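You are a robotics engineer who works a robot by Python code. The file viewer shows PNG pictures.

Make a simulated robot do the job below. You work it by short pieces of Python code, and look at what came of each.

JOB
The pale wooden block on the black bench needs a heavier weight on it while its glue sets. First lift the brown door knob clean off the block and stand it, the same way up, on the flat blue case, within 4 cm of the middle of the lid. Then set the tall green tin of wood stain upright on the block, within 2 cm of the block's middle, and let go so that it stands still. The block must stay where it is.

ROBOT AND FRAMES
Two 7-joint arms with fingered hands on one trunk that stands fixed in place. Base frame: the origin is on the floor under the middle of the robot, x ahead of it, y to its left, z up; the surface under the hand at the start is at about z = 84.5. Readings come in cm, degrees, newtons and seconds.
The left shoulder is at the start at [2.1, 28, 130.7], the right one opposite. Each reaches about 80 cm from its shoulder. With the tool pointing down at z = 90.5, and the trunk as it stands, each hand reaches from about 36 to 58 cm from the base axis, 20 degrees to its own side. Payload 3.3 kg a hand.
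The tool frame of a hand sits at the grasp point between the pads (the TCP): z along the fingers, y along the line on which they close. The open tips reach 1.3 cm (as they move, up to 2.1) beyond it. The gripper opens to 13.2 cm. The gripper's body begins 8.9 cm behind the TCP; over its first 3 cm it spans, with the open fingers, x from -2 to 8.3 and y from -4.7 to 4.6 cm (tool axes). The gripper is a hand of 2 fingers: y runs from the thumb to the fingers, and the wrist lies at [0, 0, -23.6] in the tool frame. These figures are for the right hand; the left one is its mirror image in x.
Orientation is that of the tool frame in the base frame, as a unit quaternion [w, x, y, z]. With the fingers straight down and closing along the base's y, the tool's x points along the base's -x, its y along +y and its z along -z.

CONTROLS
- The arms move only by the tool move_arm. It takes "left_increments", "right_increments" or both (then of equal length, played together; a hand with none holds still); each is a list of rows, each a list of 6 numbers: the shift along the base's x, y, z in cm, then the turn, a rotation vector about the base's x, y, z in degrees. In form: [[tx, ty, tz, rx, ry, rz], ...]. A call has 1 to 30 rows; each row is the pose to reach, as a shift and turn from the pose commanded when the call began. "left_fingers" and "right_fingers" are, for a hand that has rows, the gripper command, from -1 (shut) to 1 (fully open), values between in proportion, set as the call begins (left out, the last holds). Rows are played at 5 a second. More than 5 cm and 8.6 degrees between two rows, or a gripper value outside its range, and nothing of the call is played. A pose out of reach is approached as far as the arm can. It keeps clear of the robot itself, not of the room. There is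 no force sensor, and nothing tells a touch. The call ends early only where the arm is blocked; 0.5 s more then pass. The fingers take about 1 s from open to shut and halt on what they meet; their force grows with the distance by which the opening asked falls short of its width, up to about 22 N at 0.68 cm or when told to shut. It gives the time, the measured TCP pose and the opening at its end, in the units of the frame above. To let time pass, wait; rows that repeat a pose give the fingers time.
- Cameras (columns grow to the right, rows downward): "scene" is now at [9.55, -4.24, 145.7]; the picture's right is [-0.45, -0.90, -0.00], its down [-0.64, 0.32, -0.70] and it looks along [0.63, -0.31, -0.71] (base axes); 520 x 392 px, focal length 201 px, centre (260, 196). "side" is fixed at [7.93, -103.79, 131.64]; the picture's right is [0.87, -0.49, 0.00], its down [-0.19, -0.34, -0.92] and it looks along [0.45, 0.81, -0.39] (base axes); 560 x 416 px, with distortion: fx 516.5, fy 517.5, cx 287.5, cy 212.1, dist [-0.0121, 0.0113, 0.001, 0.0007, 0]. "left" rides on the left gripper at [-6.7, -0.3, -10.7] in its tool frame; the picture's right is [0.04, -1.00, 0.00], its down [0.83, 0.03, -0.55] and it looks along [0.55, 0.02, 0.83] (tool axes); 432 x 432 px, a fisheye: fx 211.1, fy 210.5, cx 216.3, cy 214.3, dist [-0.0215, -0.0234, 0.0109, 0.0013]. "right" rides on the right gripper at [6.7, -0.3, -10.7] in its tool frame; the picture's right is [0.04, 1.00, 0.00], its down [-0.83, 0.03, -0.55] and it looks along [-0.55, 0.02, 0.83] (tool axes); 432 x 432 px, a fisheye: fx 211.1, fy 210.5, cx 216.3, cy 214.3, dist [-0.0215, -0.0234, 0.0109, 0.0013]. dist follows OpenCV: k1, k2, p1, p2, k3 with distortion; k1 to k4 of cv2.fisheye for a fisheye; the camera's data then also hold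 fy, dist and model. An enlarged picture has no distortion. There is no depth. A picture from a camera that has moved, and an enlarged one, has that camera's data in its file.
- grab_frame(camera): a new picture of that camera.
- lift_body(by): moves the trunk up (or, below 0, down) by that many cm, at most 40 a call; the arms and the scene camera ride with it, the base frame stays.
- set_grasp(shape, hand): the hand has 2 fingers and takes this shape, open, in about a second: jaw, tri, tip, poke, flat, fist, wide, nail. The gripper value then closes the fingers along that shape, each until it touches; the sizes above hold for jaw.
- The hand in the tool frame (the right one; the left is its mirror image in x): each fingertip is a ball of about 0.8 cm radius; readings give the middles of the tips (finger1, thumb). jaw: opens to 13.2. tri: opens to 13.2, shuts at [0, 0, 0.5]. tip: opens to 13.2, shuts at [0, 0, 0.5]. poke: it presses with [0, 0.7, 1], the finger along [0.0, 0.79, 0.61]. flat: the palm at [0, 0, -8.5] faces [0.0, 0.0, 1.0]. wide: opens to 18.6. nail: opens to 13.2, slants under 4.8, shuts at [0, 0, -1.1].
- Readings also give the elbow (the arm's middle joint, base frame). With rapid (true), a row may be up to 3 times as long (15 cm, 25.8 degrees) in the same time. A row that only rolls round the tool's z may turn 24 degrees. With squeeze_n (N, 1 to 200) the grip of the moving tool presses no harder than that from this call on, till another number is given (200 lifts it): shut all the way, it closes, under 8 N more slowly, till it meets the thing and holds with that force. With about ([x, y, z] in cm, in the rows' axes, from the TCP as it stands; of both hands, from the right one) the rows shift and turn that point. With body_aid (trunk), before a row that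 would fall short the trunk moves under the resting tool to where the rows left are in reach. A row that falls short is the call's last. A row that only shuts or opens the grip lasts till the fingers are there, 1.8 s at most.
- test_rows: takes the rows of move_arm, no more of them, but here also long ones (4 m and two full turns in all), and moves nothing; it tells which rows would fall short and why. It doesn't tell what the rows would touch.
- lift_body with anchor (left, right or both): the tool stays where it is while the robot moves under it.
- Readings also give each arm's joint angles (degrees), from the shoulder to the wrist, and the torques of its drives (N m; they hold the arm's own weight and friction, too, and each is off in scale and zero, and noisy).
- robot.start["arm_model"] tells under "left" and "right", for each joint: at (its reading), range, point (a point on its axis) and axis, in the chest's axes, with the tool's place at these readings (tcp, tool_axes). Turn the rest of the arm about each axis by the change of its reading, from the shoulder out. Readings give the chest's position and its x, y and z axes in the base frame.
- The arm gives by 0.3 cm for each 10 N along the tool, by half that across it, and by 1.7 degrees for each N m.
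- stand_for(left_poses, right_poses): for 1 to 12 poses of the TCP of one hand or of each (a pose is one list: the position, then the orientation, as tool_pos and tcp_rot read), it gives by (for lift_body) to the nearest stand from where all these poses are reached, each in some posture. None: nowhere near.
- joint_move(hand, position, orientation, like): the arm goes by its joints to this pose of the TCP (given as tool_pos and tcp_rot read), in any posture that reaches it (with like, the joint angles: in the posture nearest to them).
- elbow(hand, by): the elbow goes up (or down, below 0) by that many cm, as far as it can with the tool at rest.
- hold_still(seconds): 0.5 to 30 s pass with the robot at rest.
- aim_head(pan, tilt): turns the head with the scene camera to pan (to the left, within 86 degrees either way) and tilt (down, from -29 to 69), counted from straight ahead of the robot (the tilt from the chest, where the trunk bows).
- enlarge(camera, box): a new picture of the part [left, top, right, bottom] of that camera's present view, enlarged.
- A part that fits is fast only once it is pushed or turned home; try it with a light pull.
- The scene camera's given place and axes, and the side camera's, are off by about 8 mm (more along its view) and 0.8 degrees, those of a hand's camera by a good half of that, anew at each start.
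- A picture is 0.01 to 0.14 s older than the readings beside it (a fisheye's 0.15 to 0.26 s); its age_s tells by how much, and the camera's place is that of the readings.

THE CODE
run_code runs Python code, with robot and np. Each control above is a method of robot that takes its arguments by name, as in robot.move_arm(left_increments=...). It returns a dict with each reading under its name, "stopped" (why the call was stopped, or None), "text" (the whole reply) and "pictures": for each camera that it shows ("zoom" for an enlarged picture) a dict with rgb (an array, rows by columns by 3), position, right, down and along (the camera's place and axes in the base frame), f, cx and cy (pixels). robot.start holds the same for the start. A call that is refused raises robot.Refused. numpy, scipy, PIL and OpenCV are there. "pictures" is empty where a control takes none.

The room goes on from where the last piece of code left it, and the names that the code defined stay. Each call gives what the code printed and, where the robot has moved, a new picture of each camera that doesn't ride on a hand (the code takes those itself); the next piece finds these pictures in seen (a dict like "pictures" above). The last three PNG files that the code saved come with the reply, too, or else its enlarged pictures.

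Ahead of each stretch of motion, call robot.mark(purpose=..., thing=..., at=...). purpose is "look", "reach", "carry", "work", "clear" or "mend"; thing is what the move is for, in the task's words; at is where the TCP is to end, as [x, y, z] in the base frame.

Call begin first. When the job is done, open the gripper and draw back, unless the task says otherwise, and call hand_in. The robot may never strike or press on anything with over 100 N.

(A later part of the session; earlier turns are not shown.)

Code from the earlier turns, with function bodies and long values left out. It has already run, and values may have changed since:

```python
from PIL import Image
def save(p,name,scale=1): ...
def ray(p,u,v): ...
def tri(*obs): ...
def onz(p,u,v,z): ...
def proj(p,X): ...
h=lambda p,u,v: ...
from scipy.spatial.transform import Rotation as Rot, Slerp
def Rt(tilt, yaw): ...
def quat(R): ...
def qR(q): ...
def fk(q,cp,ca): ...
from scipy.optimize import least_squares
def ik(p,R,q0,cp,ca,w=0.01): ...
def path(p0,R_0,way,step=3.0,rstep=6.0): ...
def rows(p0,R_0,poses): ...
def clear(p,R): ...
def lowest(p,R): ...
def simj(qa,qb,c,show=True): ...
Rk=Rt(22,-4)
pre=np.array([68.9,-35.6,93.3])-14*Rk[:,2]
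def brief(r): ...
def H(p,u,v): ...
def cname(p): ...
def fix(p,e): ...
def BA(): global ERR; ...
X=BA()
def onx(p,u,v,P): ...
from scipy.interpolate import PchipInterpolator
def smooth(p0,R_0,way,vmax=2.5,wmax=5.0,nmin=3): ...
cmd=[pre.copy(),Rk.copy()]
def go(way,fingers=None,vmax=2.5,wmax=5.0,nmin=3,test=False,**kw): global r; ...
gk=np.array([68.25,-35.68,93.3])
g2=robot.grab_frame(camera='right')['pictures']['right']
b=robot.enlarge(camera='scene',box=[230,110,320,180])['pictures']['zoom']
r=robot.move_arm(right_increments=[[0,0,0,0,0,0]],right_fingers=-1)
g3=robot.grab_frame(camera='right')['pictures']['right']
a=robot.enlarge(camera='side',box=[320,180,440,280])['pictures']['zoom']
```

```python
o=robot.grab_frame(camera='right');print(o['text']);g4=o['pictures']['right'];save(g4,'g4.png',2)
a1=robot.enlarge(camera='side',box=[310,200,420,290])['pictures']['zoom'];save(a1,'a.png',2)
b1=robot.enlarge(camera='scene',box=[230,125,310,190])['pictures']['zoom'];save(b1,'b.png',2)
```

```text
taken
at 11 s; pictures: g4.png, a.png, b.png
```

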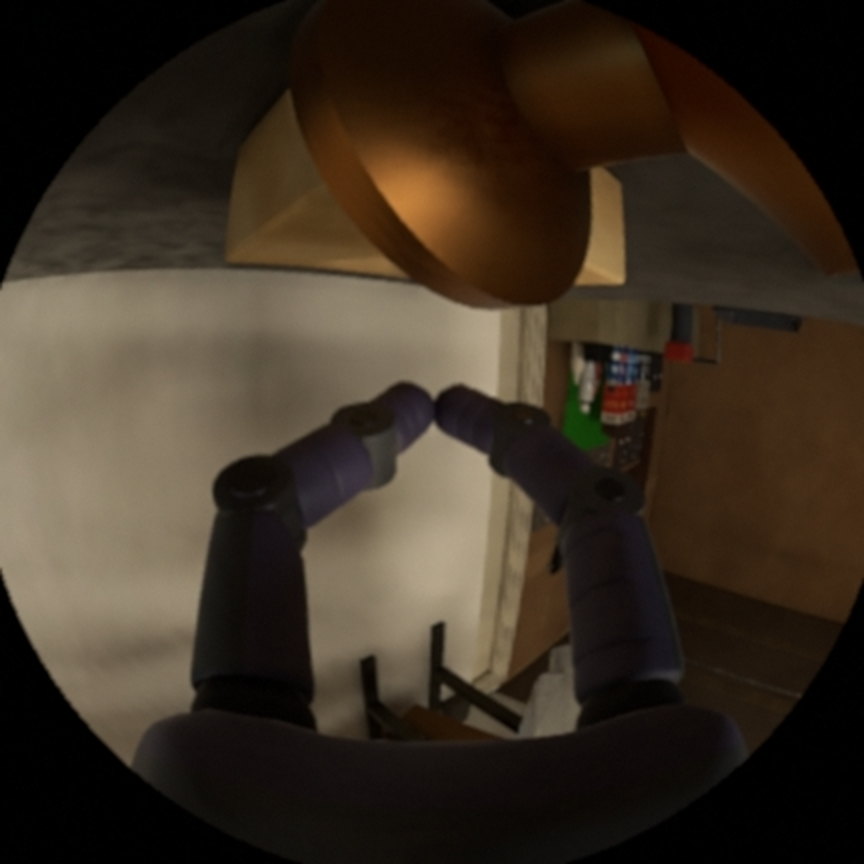

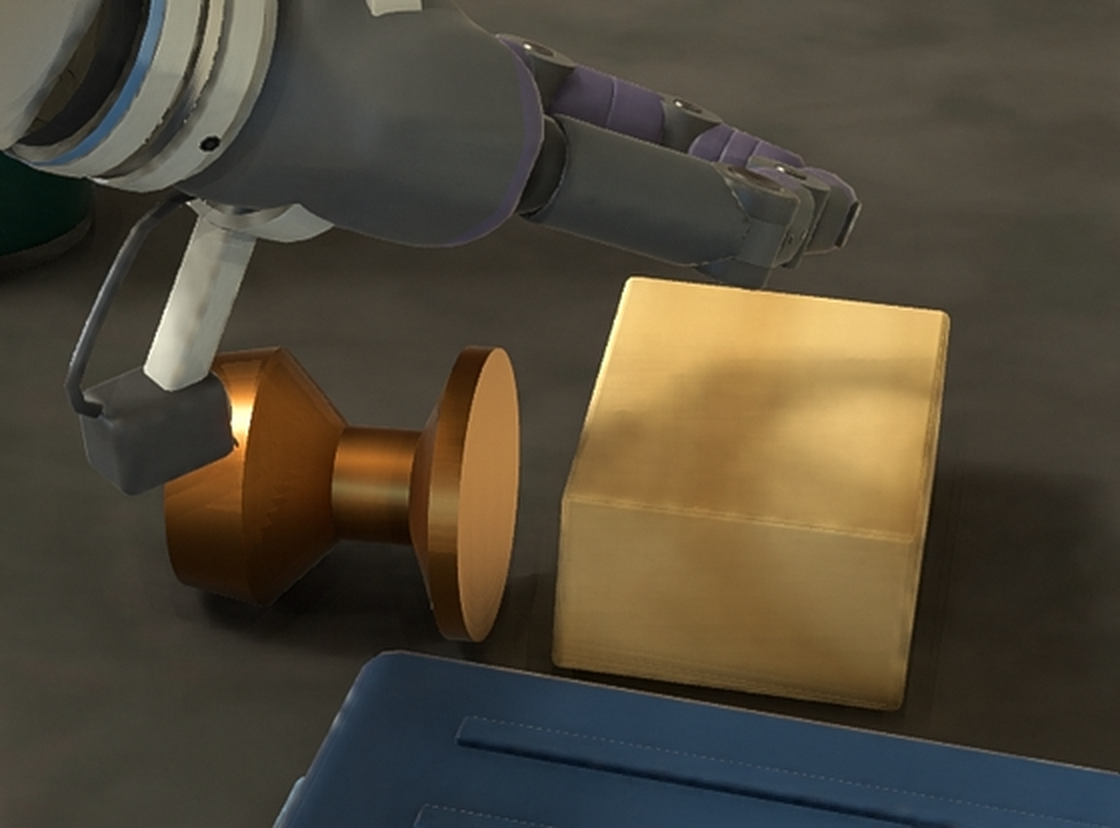

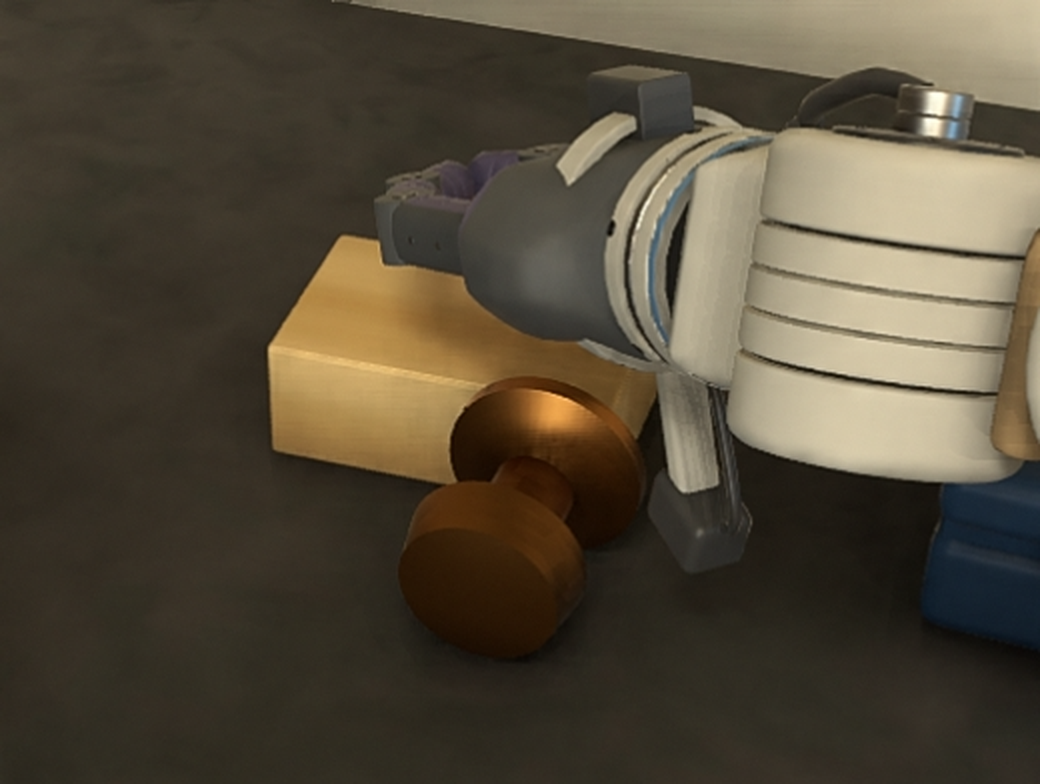

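```python
from PIL import ImageDraw
FA=fix(a1,ERR['side']);FB=fix(b1,ERR['scene'])
print(tri(H(FA,489,495),H(FB,549,457)),tri(H(FA,190,478),H(FB,478,583)))
PROF=[(0,3.0),(0.45,3.0),(1.45,1.16),(3.0,1.16),(4.55,2.68),(6.22,2.41)]
def rings(B,ax,prof=PROF,n=72):
    ax=ax/np.linalg.norm(ax);e1=np.cross(ax,[0.3,0.2,1.]if abs(ax[2])<.8 else [1.,0,0]);e1/=np.linalg.norm(e1);e2=np.cross(ax,e1)
    t=np.linspace(0,2*np.pi,n)
    return [B+ax*h+rr*(np.outer(np.cos(t),e1)+np.outer(np.sin(t),e2)) for h,rr in prof]
def overlay(p,curves,name,s=2,col=(0,255,255)):
    im=Image.fromarray(p['rgb']).resize((p['rgb'].shape[1]*s,p['rgb'].shape[0]*s),Image.LANCZOS);d=ImageDraw.Draw(im)
    for c in curves:
        for X_ in c:
            u,v=proj(p,X_)*s;d.ellipse([u-1,v-1,u+1,v+1],fill=col)
    im.save(name)
# edge points: (picture, ring index, u, v)
EP=[(FA,0,500,347),(FA,0,520,450),(FA,0,515,540),(FA,0,478,641),(FA,0,458,540),(FA,0,464,440),
    (FA,1,429,520),(FA,1,436,430),(FA,4,275,347),(FA,4,242,500),(FA,4,262,603),(FA,5,164,510),(FA,5,180,580),
    (FB,5,399,565),(FB,5,500,659),(FB,5,555,605),(FB,5,440,642),(FB,5,460,511),(FB,4,585,570),(FB,4,485,481),(FB,1,450,445),(FB,0,530,376),(FB,0,646,480),(FB,0,610,403)]
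def axv(y,e): return np.array([np.cos(y)*np.cos(e),np.sin(y)*np.cos(e),np.sin(e)])
def fitknob(EP,x0):
    def res(x):
        Rg_=rings(x[:3],axv(x[3],x[4]),n=240);cache={};out=[]
        for p,i,u,v in EP:
            k=(id(p),i)
            if k not in cache: cache[k]=np.array([proj(p,X_) for X_ in Rg_[i]])*2
            C=cache[k];A_=C[:-1];D=C[1:]-A_;t=np.clip(((np.array([u,v])-A_)*D).sum(1)/(D*D).sum(1),0,1)
            out.append(np.linalg.norm(A_+D*t[:,None]-[u,v],axis=1).min())
        return np.array(out)
    s=least_squares(res,x0,loss='soft_l1',f_scale=2,diff_step=1e-5);print('rms px',np.sqrt(np.mean(s.fun**2)).round(2));return s.x
x=fitknob(EP,np.r_[tri(H(FA,489,495),H(FB,549,457))[0],np.radians(145),-0.05])
KB=x[:3];KA=axv(x[3],x[4]);print(KB.round(2),np.degrees(x[3:]).round(1),'neck',(KB+2.25*KA).round(2),'top',(KB+6.22*KA).round(2))
blk=[np.linspace(X[a_],X[b_],20) for a_,b_ in ('AB','BC','CD','DA')]
overlay(FA,rings(KB,KA)+blk,'a.png');overlay(FB,rings(KB,KA)+blk,'b.png');G4=fix(g4,ERR['right']);overlay(G4,rings(KB,KA)+blk,'g4.png')
```

```text
(array([ 61.87, -35.07,  87.57]), [0.04, 0.04]) (array([ 57.72, -30.56,  87.17]), [0.24, 0.24])
rms px 16.43
[ 62.78 -33.77  86.75] [151.8   7. ] neck [ 60.81 -32.71  87.02] top [ 57.34 -30.84  87.51]
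at 11 s; pictures: a.png, b.png, g4.png
```

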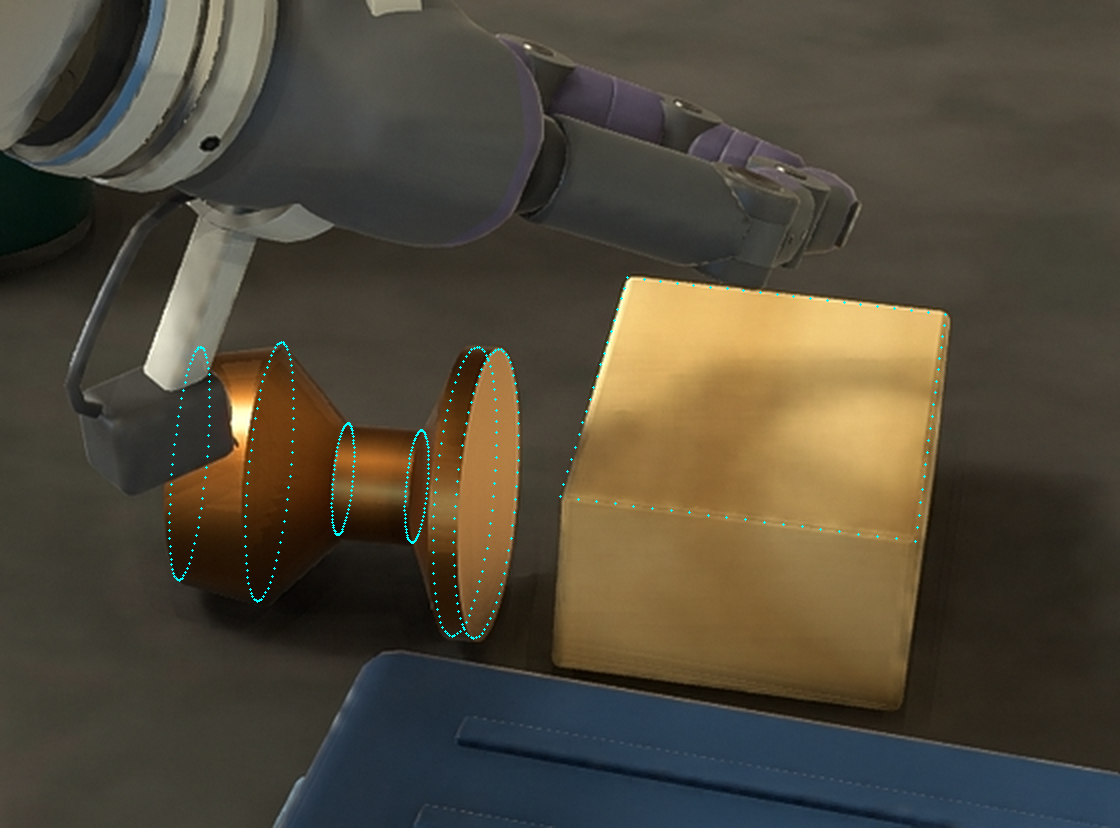

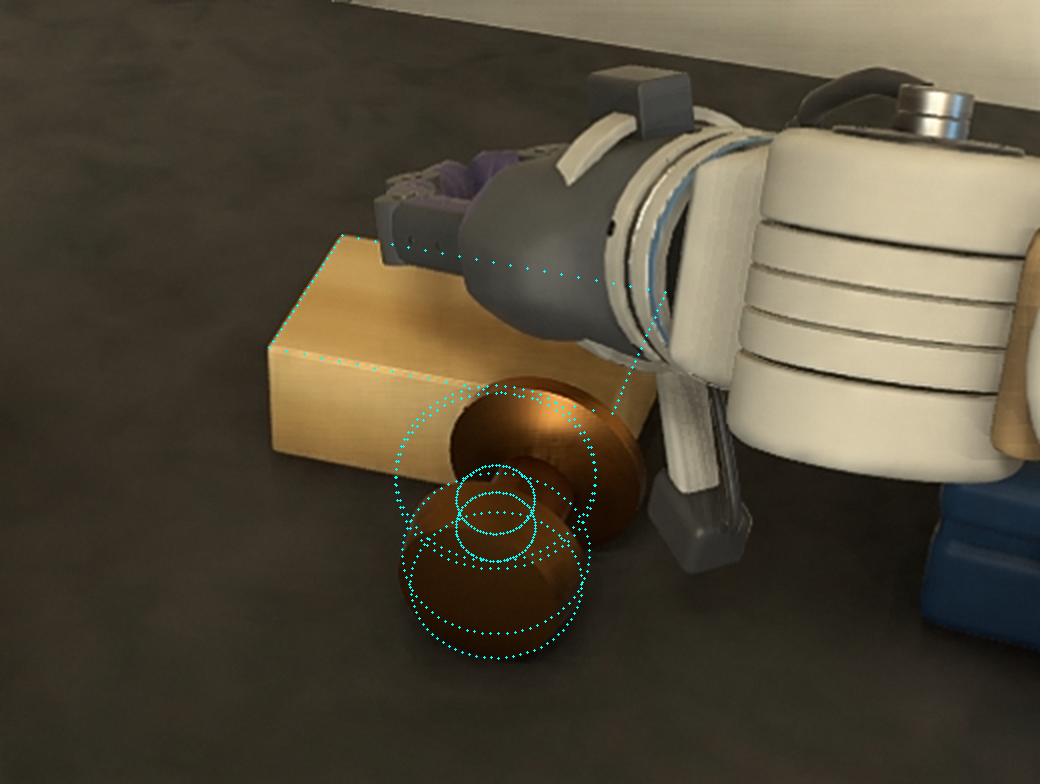

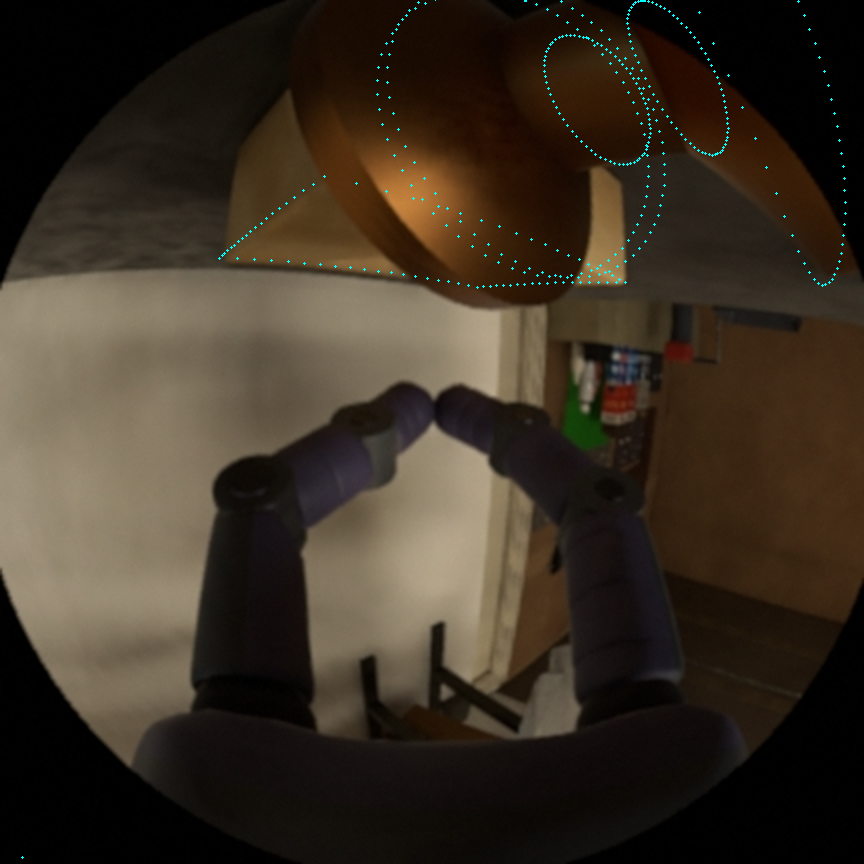

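```python
x=fitknob(EP,np.r_[61.87,-35.07,87.55,np.radians(132.6),-0.065])
KB=x[:3];KA=axv(x[3],x[4]);print(KB.round(2),np.degrees(x[3:]).round(1),'neck',(KB+2.25*KA).round(2),'top',(KB+6.22*KA).round(2))
overlay(FA,rings(KB,KA),'a.png');overlay(FB,rings(KB,KA),'b.png');overlay(G4,rings(KB,KA),'g4.png')
```

```text
rms px 3.87
[ 61.84 -35.1   87.59] [131.   -4.1] neck [ 60.37 -33.41  87.42] top [ 57.77 -30.42  87.14]
at 11 s; pictures: a.png, b.png, g4.png
```

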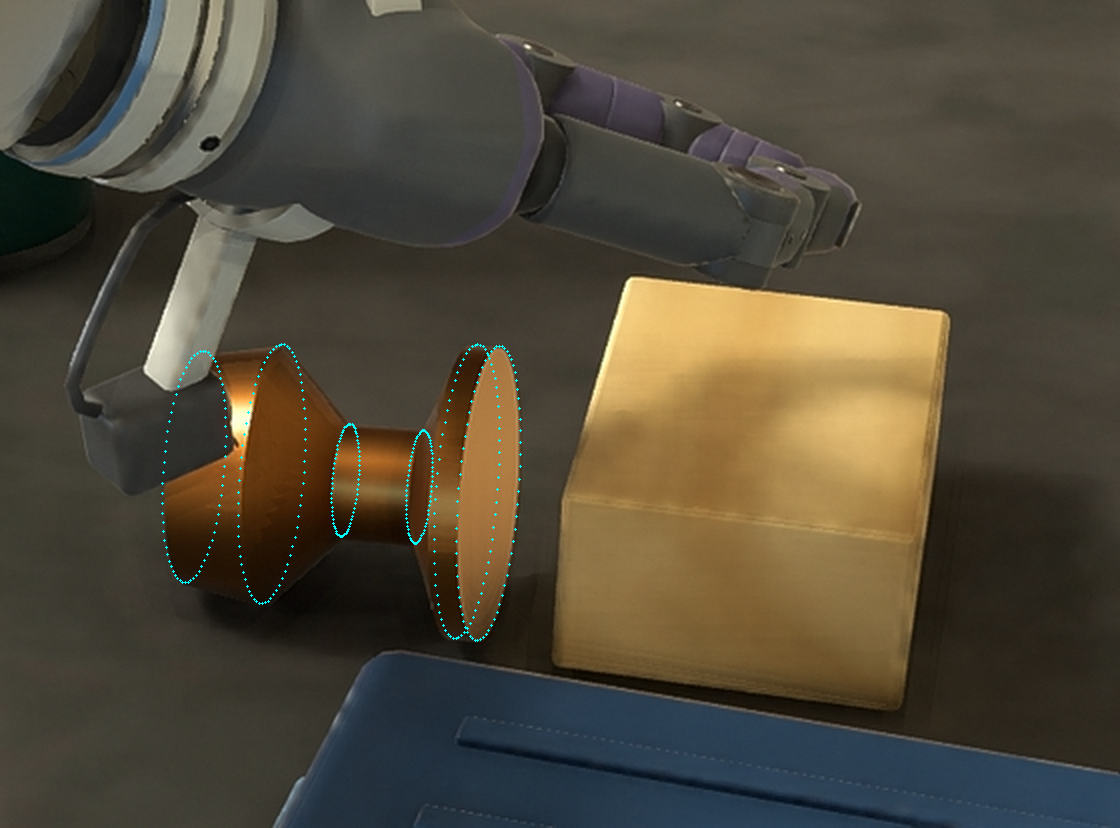

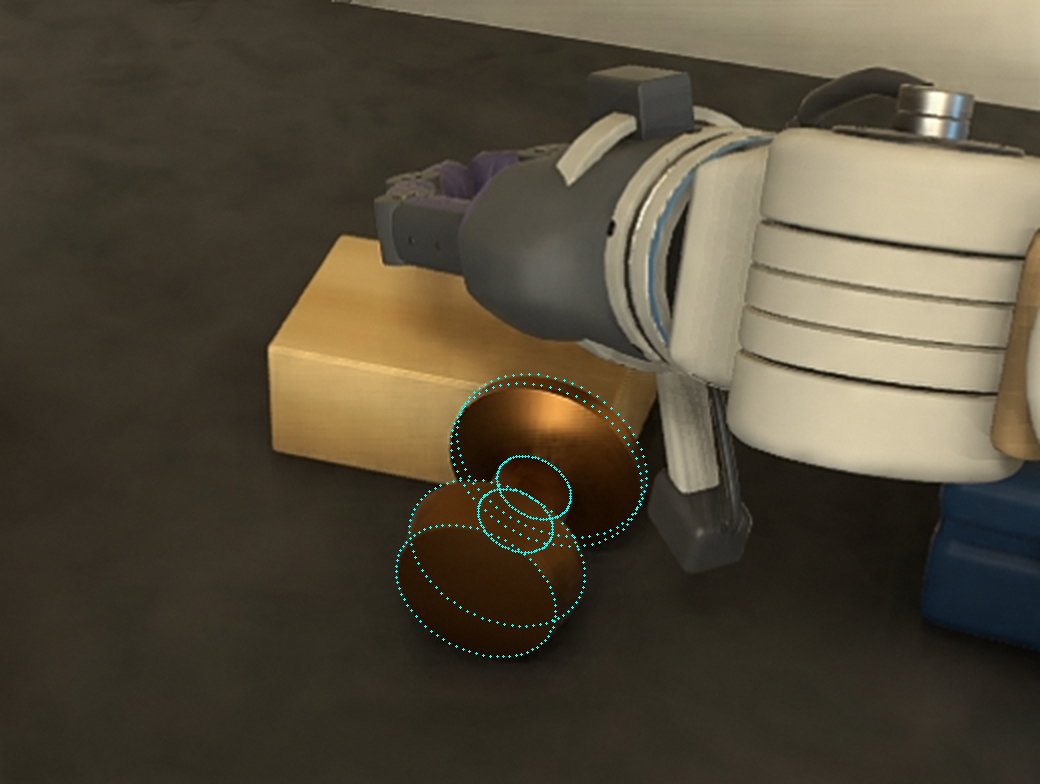

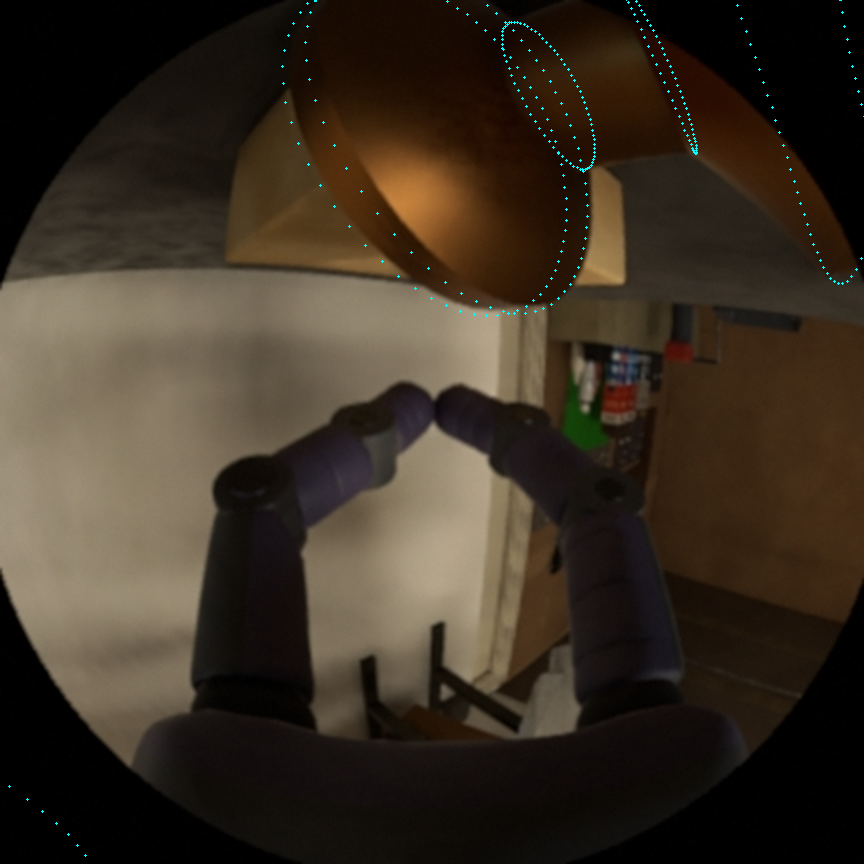

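```python
NK=KB+2.3*KA
Rp=Rt(55,-49)
a_tool=Rp.T@KA;print('axis in tool',a_tool.round(3),'phi',np.degrees(np.arctan2(-a_tool[2],a_tool[0])))
Rz180=Rot.from_euler('z',180,degrees=True).as_matrix()
def Rtr(t,y,roll): return Rt(t,y)@Rot.from_euler('z',roll,degrees=True).as_matrix()
cp=np.array(r['chest position']);ca=np.array(r['chest axes']);qn=np.array(r['right_joint angles'])
gp=NK-0.45*Rp[:,2]
prep=gp-6.5*Rp[:,2]
print(gp,prep)
P=go([([66,-34.5,96.3],Rt(27,-11)),([61,-32,96],Rt(45,-36)),(prep,Rp),(gp,Rp)],test=True,vmax=2.5,wmax=6)
q=qn.copy()
for p,R in P[::2]+[P[-1]]:
    q,e=ik(p,R,q,cp,ca);print(p.round(1),q.round(0),round(e,2),fk(q,cp,ca)[2][3].round(0),'clr %.1f'%clear(p,R))
qp=q.copy()
for sgn in (1,-1):
    q=qp.copy();print('roll',sgn)
    for p,t,y,ro in [(gp+[-1,1,5],55,-49,0),([54,-33,95],50,-44,20),([50,-37,95],45,-38,60),([48,-41,95],40,-33,100),([47,-46,96],35,-30,140),([48,-52,96],32,-30,170),([50.6,-56.3,93],31,-30,180)]:
        R=Rtr(t,y,sgn*ro);q,e=ik(np.array(p,float),R,q,cp,ca);print(np.round(p,1),q.round(0),round(e,2),fk(q,cp,ca)[2][3].round(0),'clr %.1f'%clear(np.array(p,float),R))
```

```text
axis in tool [ 0.858 -0.001 -0.513] phi 30.863219815202534
[ 60.16666347 -33.17324814  87.78825596] [ 57.72071347 -30.35950453  93.11274425]
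17 rows; towel clr 5.8, lowest 86.5
every row is in reach
right fingertips at the last pose, as now bent (base frame): [[60.8, -33.0, 87.3], [59.8, -33.9, 87.4]]
[ 68.  -35.6  93.6] [ 56.  43. -58.  81.  -9. -41. -16.] 0.0 [ 22. -46. 104.] clr 7.2
[ 66.4 -34.7  96.1] [ 57.  41. -52.  87. -21. -54.  -9.] 0.01 [ 23. -45. 105.] clr 5.8
[ 64.4 -33.7  96.3] [ 54.  31. -37.  89. -34. -72.  -7.] 0.02 [ 24. -42. 103.] clr 7.0
[ 62.7 -32.8  96.2] [ 53.  21. -27.  86. -36. -88. -10.] 0.01 [ 26. -37. 101.] clr 8.1
[ 60.8 -31.9  96. ] [  55.   13.  -23.   81.  -33. -100.  -10.] 0.01 [ 27. -34. 102.] clr 9.3
[ 58.1 -30.5  94. ] [  55.    8.  -21.   77.  -28. -110.   -7.] 0.0 [ 27. -31. 101.] clr 11.0
[ 58.1 -31.   91.2] [  54.    9.  -22.   74.  -27. -106.   -5.] 0.0 [ 27. -31. 101.] clr 11.5
[ 59.5 -32.5  88.7] [ 54.  11. -25.  68. -26. -99.  -4.] 0.01 [ 27. -32. 101.] clr 11.1
[ 60.2 -33.2  87.8] [ 55.  12. -26.  65. -25. -96.  -4.] 0.0 [ 27. -33. 102.] clr 10.9
[ 60.2 -33.2  87.8] [ 55.  12. -26.  65. -25. -96.  -4.] 0.0 [ 27. -33. 102.] clr 10.9
roll 1
[ 59.2 -32.2  92.8] [  57.    9.  -21.   72.  -26. -106.   -7.] 0.01 [ 28. -32. 102.] clr 9.4
[ 54 -33  95] [  47.   19.  -29.   98.   -4. -112.   -6.] 0.75 [ 24. -36.  99.] clr 11.3
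[ 50 -37  95] [  37.   30.  -29.  116.    6. -111.   24.] 0.02 [ 20. -41.  97.] clr 9.0
[ 48 -41  95] [  27.   39.  -25.  125.   17. -103.   53.] 0.02 [ 15. -45.  97.] clr 8.1
[ 47 -46  96] [ 15.  41. -14. 128.  32. -93.  72.] 0.01 [ 11. -46.  96.] clr 7.2
[ 48 -52  96] [ 16.  18.  10. 121.  36. -82.  65.] 0.05 [ 12. -38.  91.] clr 8.7
[ 50.6 -56.3  93. ] [ 26.   1.  34. 109.  13. -70.  66.] 0.05 [ 17. -30.  91.] clr 12.2
roll -1
[ 59.2 -32.2  92.8] [  57.    9.  -21.   72.  -26. -106.   -7.] 0.01 [ 28. -32. 102.] clr 9.4
[ 54 -33  95] [  47.   18.  -28.   98.   -6. -112.  -45.] 0.76 [ 24. -36.  99.] clr 11.1
[ 50 -37  95] [  34.   22.  -16.  116.  -15. -112.  -89.] 0.03 [ 19. -38.  95.] clr 8.5
[ 48 -41  95] [  22.   22.   -1.  125.  -22. -103. -135.] 0.04 [ 15. -39.  92.] clr 7.8
[ 47 -46  96] [  28.    1.   37.  125.  -76.  -95. -169.] 0.42 [ 17. -30.  92.] clr 8.6
[ 48 -52  96] [  22.   29.   26.  117.  -81.  -77. -169.] 0.4 [ 13. -43.  94.] clr 10.8
[ 50.6 -56.3  93. ] [  17.   67.  -13.  107.  -37.  -57. -169.] 0.1 [  8. -54. 106.] clr 12.2
at 11 s; pictures: scene, side
```

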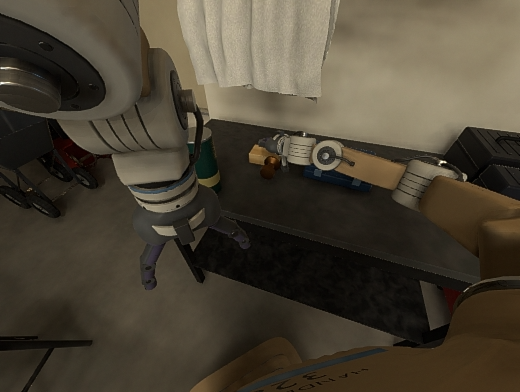

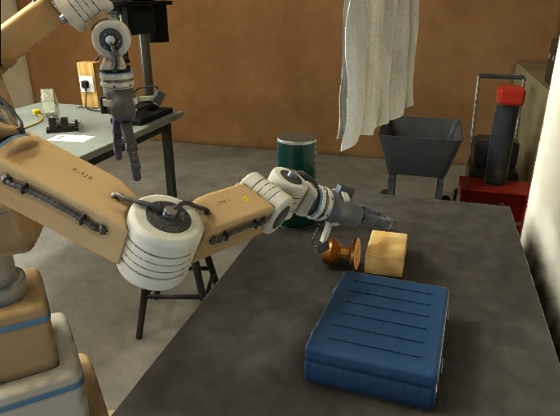

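```python
robot.mark(purpose='mend',thing='brown door knob',at=[float(v) for v in gp])
r=robot.set_grasp(shape='tip',hand='right');brief(r)
prep=gp-4.5*Rp[:,2]
P=go([([66.5,-34.8,96.3],Rt(26,-9)),([61.5,-32,95.5],Rt(45,-36)),(prep,Rp)],fingers=-0.1,vmax=2.5,wmax=6)
g5=robot.grab_frame(camera='right')['pictures']['right'];G5=fix(g5,ERR['right']);overlay(G5,rings(KB,KA,n=36),'g5.png')
a2=robot.enlarge(camera='side',box=[290,190,420,290])['pictures']['zoom'];overlay(fix(a2,ERR['side']),rings(KB,KA,n=36),'a.png')
b2=robot.enlarge(camera='scene',box=[220,115,320,195])['pictures']['zoom'];overlay(fix(b2,ERR['scene']),rings(KB,KA,n=36),'b.png')
```

```text
t 12.1 stopped None pos [68.15, -35.75, 93.37] tilt 22.1 yaw -3.9 roll 0.2 gap 12.17
 q [55.3, 43.4, -58.6, 82.3, -8.0, -40.6, -16.0] elbow [21.84, -46.39, 104.19] tq [14.37, 4.69, 6.1, 2.6, 1.41, 0.27, -0.01] tips [[0.04, 6.76, 0.63], [-0.04, -7.0, 0.59]] chest [1.08, -0.17, 116.69]
14 rows; towel clr 5.5, lowest 89.3
t 15.6 stopped None pos [58.62, -31.3, 91.43] tilt 55.0 yaw -49.6 roll -0.3 gap 5.94
 q [55.1, 6.8, -16.5, 72.2, -41.8, -107.8, 5.3] elbow [27.69, -30.41, 101.25] tq [17.14, -0.34, 1.56, 4.24, 0.49, 0.07, 0.02] tips [[-0.04, 3.79, 0.46], [-0.03, -3.81, 0.35]] chest [1.22, -0.16, 116.68]
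at 16 s; pictures: scene, side, g5.png, a.png, b.png
```

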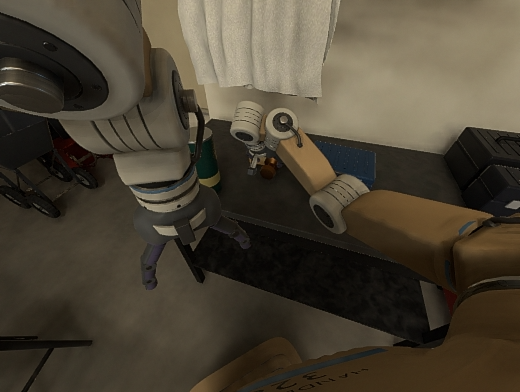

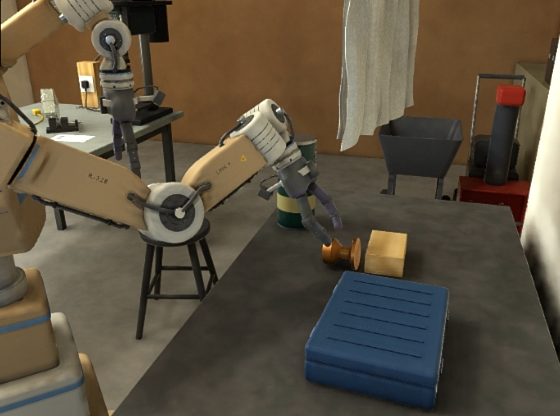

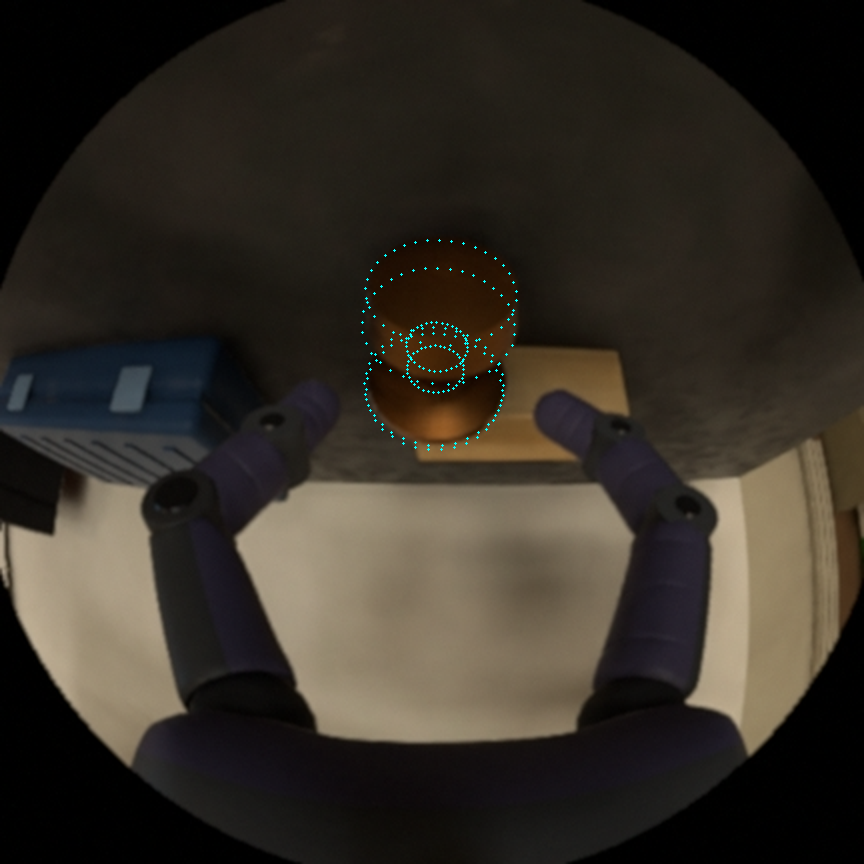

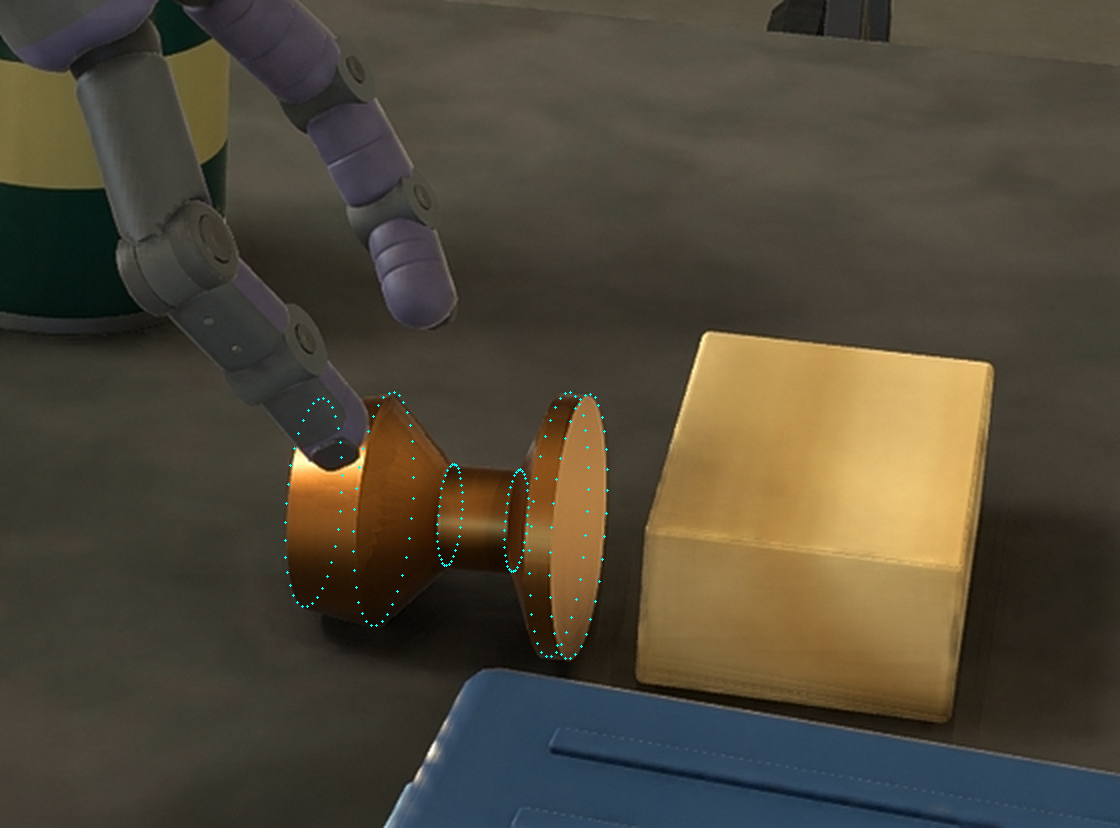

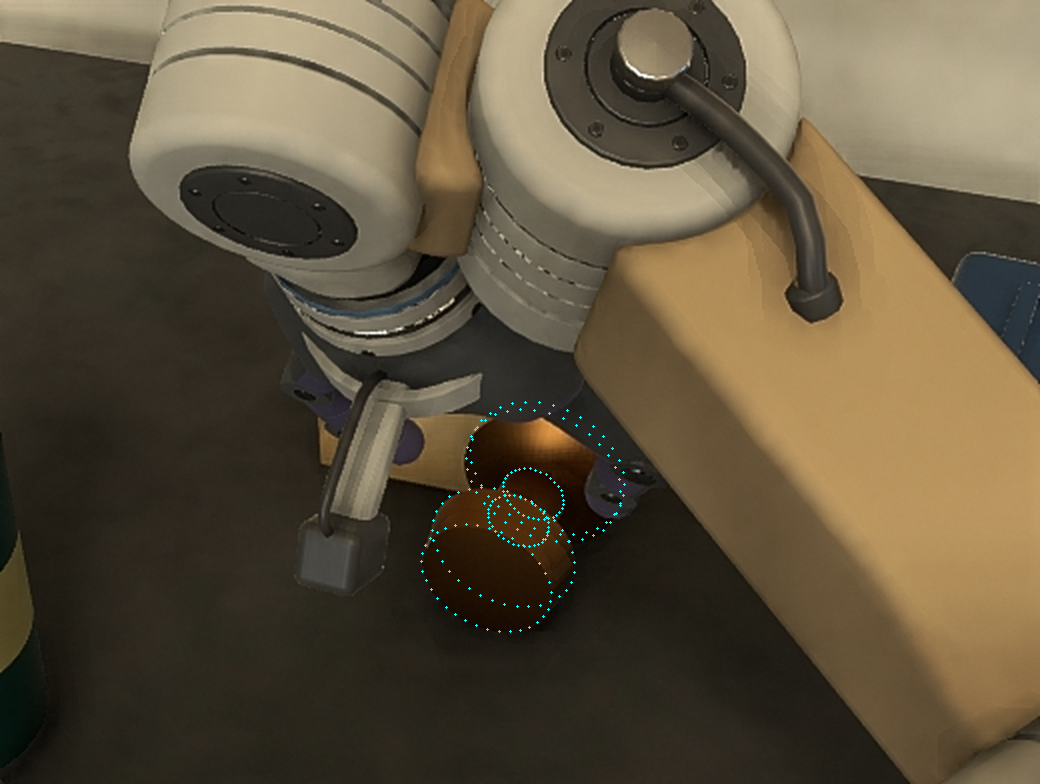

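```python
def tips(r):
    return [np.array(r['right_tool_pos'])+qR(r['right_tcp_rot'])@np.array(t) for t in r['right_fingertips']]
A2=fix(a2,ERR['side'])
print([(2*proj(A2,t)).round(0) for t in tips(r)],[(2*proj(G5,t)).round(0) for t in tips(r)])
print('err',np.array(r['right_tool_pos'])-cmd[0])
gp=NK-0.42*Rp[:,2]+[0.05,0.05,0]
P=go([(gp,Rp)],fingers=-0.35,vmax=1.5)
T=tips(r);print('tips mid - neck',((T[0]+T[1])/2-NK).round(2),'in tool',(Rp.T@((T[0]+T[1])/2-NK)).round(2))
g6=robot.grab_frame(camera='right')['pictures']['right'];G6=fix(g6,ERR['right']);overlay(G6,rings(KB,KA,n=24)+[T],'g6.png')
a3=robot.enlarge(camera='side',box=[305,215,385,285])['pictures']['zoom'];overlay(fix(a3,ERR['side']),rings(KB,KA,n=24)+[np.linspace(T[0],T[1],9)],'a.png')
```

```text
[array([427., 293.]), array([336., 420.])] [array([559., 422.]), array([315., 417.])]
err [ 0.14668653 -0.0747282  -0.04444016]
5 rows; towel clr 10.9, lowest 86.5
t 17.1 stopped None pos [60.44, -33.19, 87.77] tilt 55.0 yaw -49.6 roll -0.3 gap 4.13
 q [56.7, 11.1, -23.8, 63.4, -39.3, -96.6, 7.7] elbow [27.94, -32.46, 102.08] tq [16.77, 1.44, 2.74, 4.36, 0.37, 0.04, -0.03] tips [[0.0, 2.88, 0.52], [0.02, -3.02, 0.52]] chest [1.23, -0.17, 116.68]
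tips mid - neck [ 0.24 -0.09 -0.08] in tool [-0.14  0.12  0.19]
at 17 s; pictures: scene, side, g6.png, a.png
```

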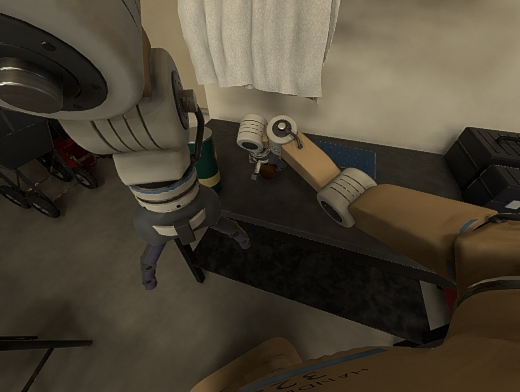

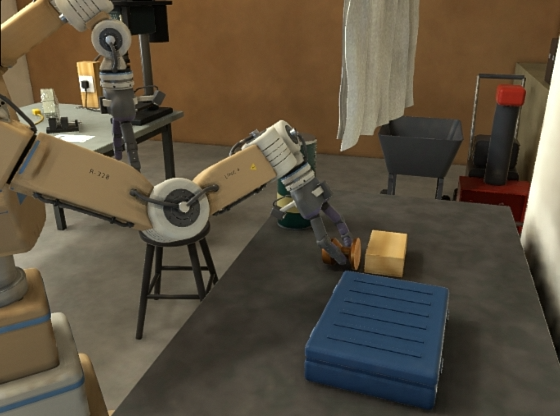

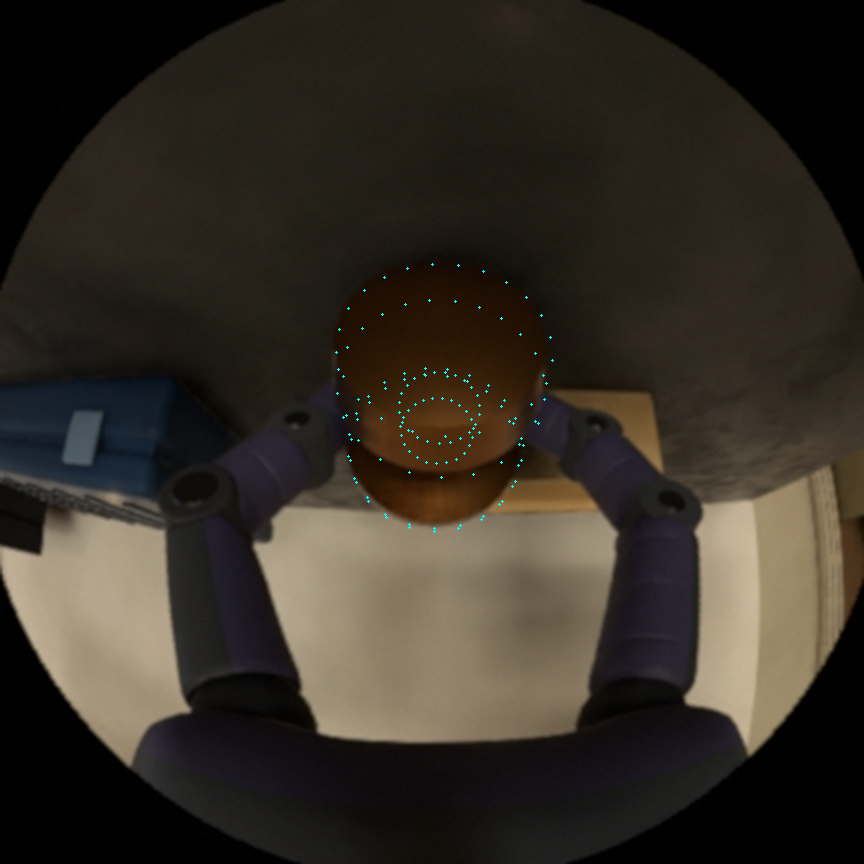

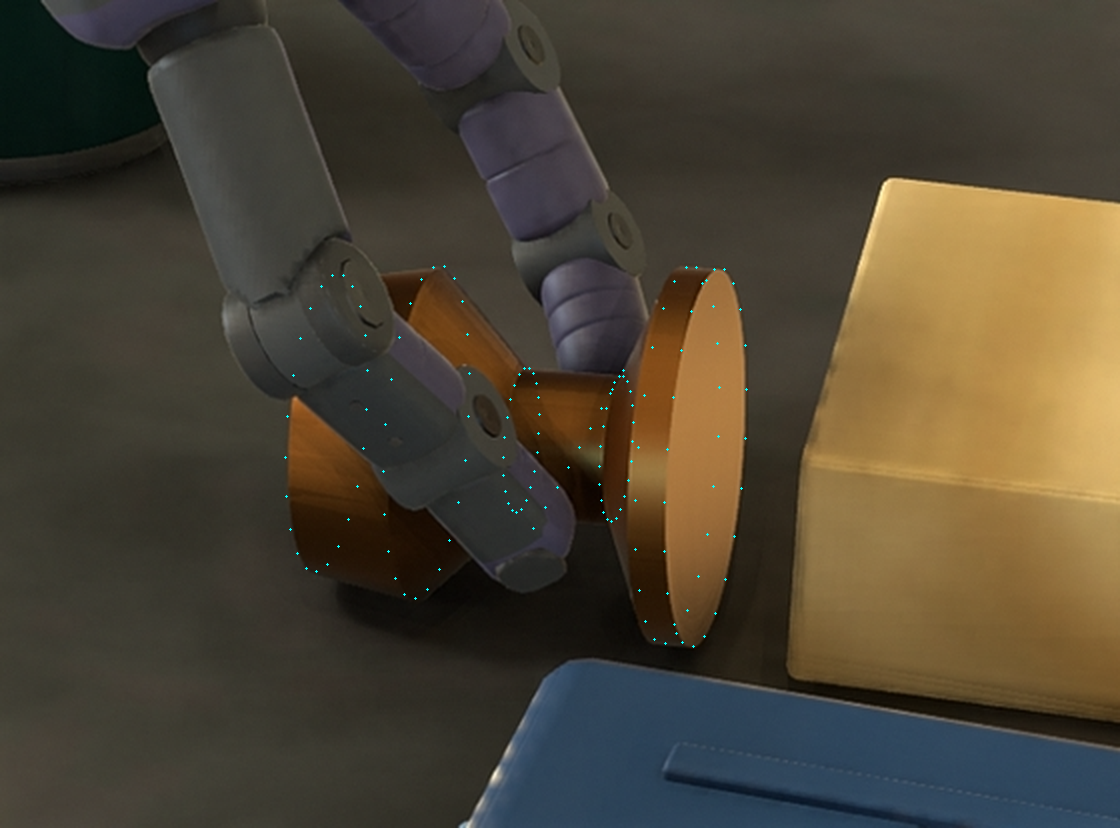

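```python
r=robot.move_arm(right_increments=[[0,0,0,0,0,0]],right_fingers=-1,squeeze_n=7);brief(r)
g7=robot.grab_frame(camera='right')['pictures']['right'];G7=fix(g7,ERR['right']);overlay(G7,rings(KB,KA,n=24),'g7.png')
a3=robot.enlarge(camera='side',box=[305,215,385,285])['pictures']['zoom'];overlay(fix(a3,ERR['side']),rings(KB,KA,n=24),'a.png')
```

```text
t 18.6 stopped None pos [60.27, -33.14, 87.68] tilt 55.0 yaw -49.6 roll -0.3 gap 2.15
 q [56.6, 11.2, -23.8, 63.4, -39.4, -96.6, 7.7] elbow [27.66, -32.45, 102.15] tq [17.67, 0.01, 2.1, 4.5, 0.54, 0.05, -0.09] tips [[-0.07, 1.92, 0.5], [0.03, -1.67, 0.4]] chest [1.23, -0.18, 116.68]
at 19 s; pictures: scene, side, g7.png, a.png
```

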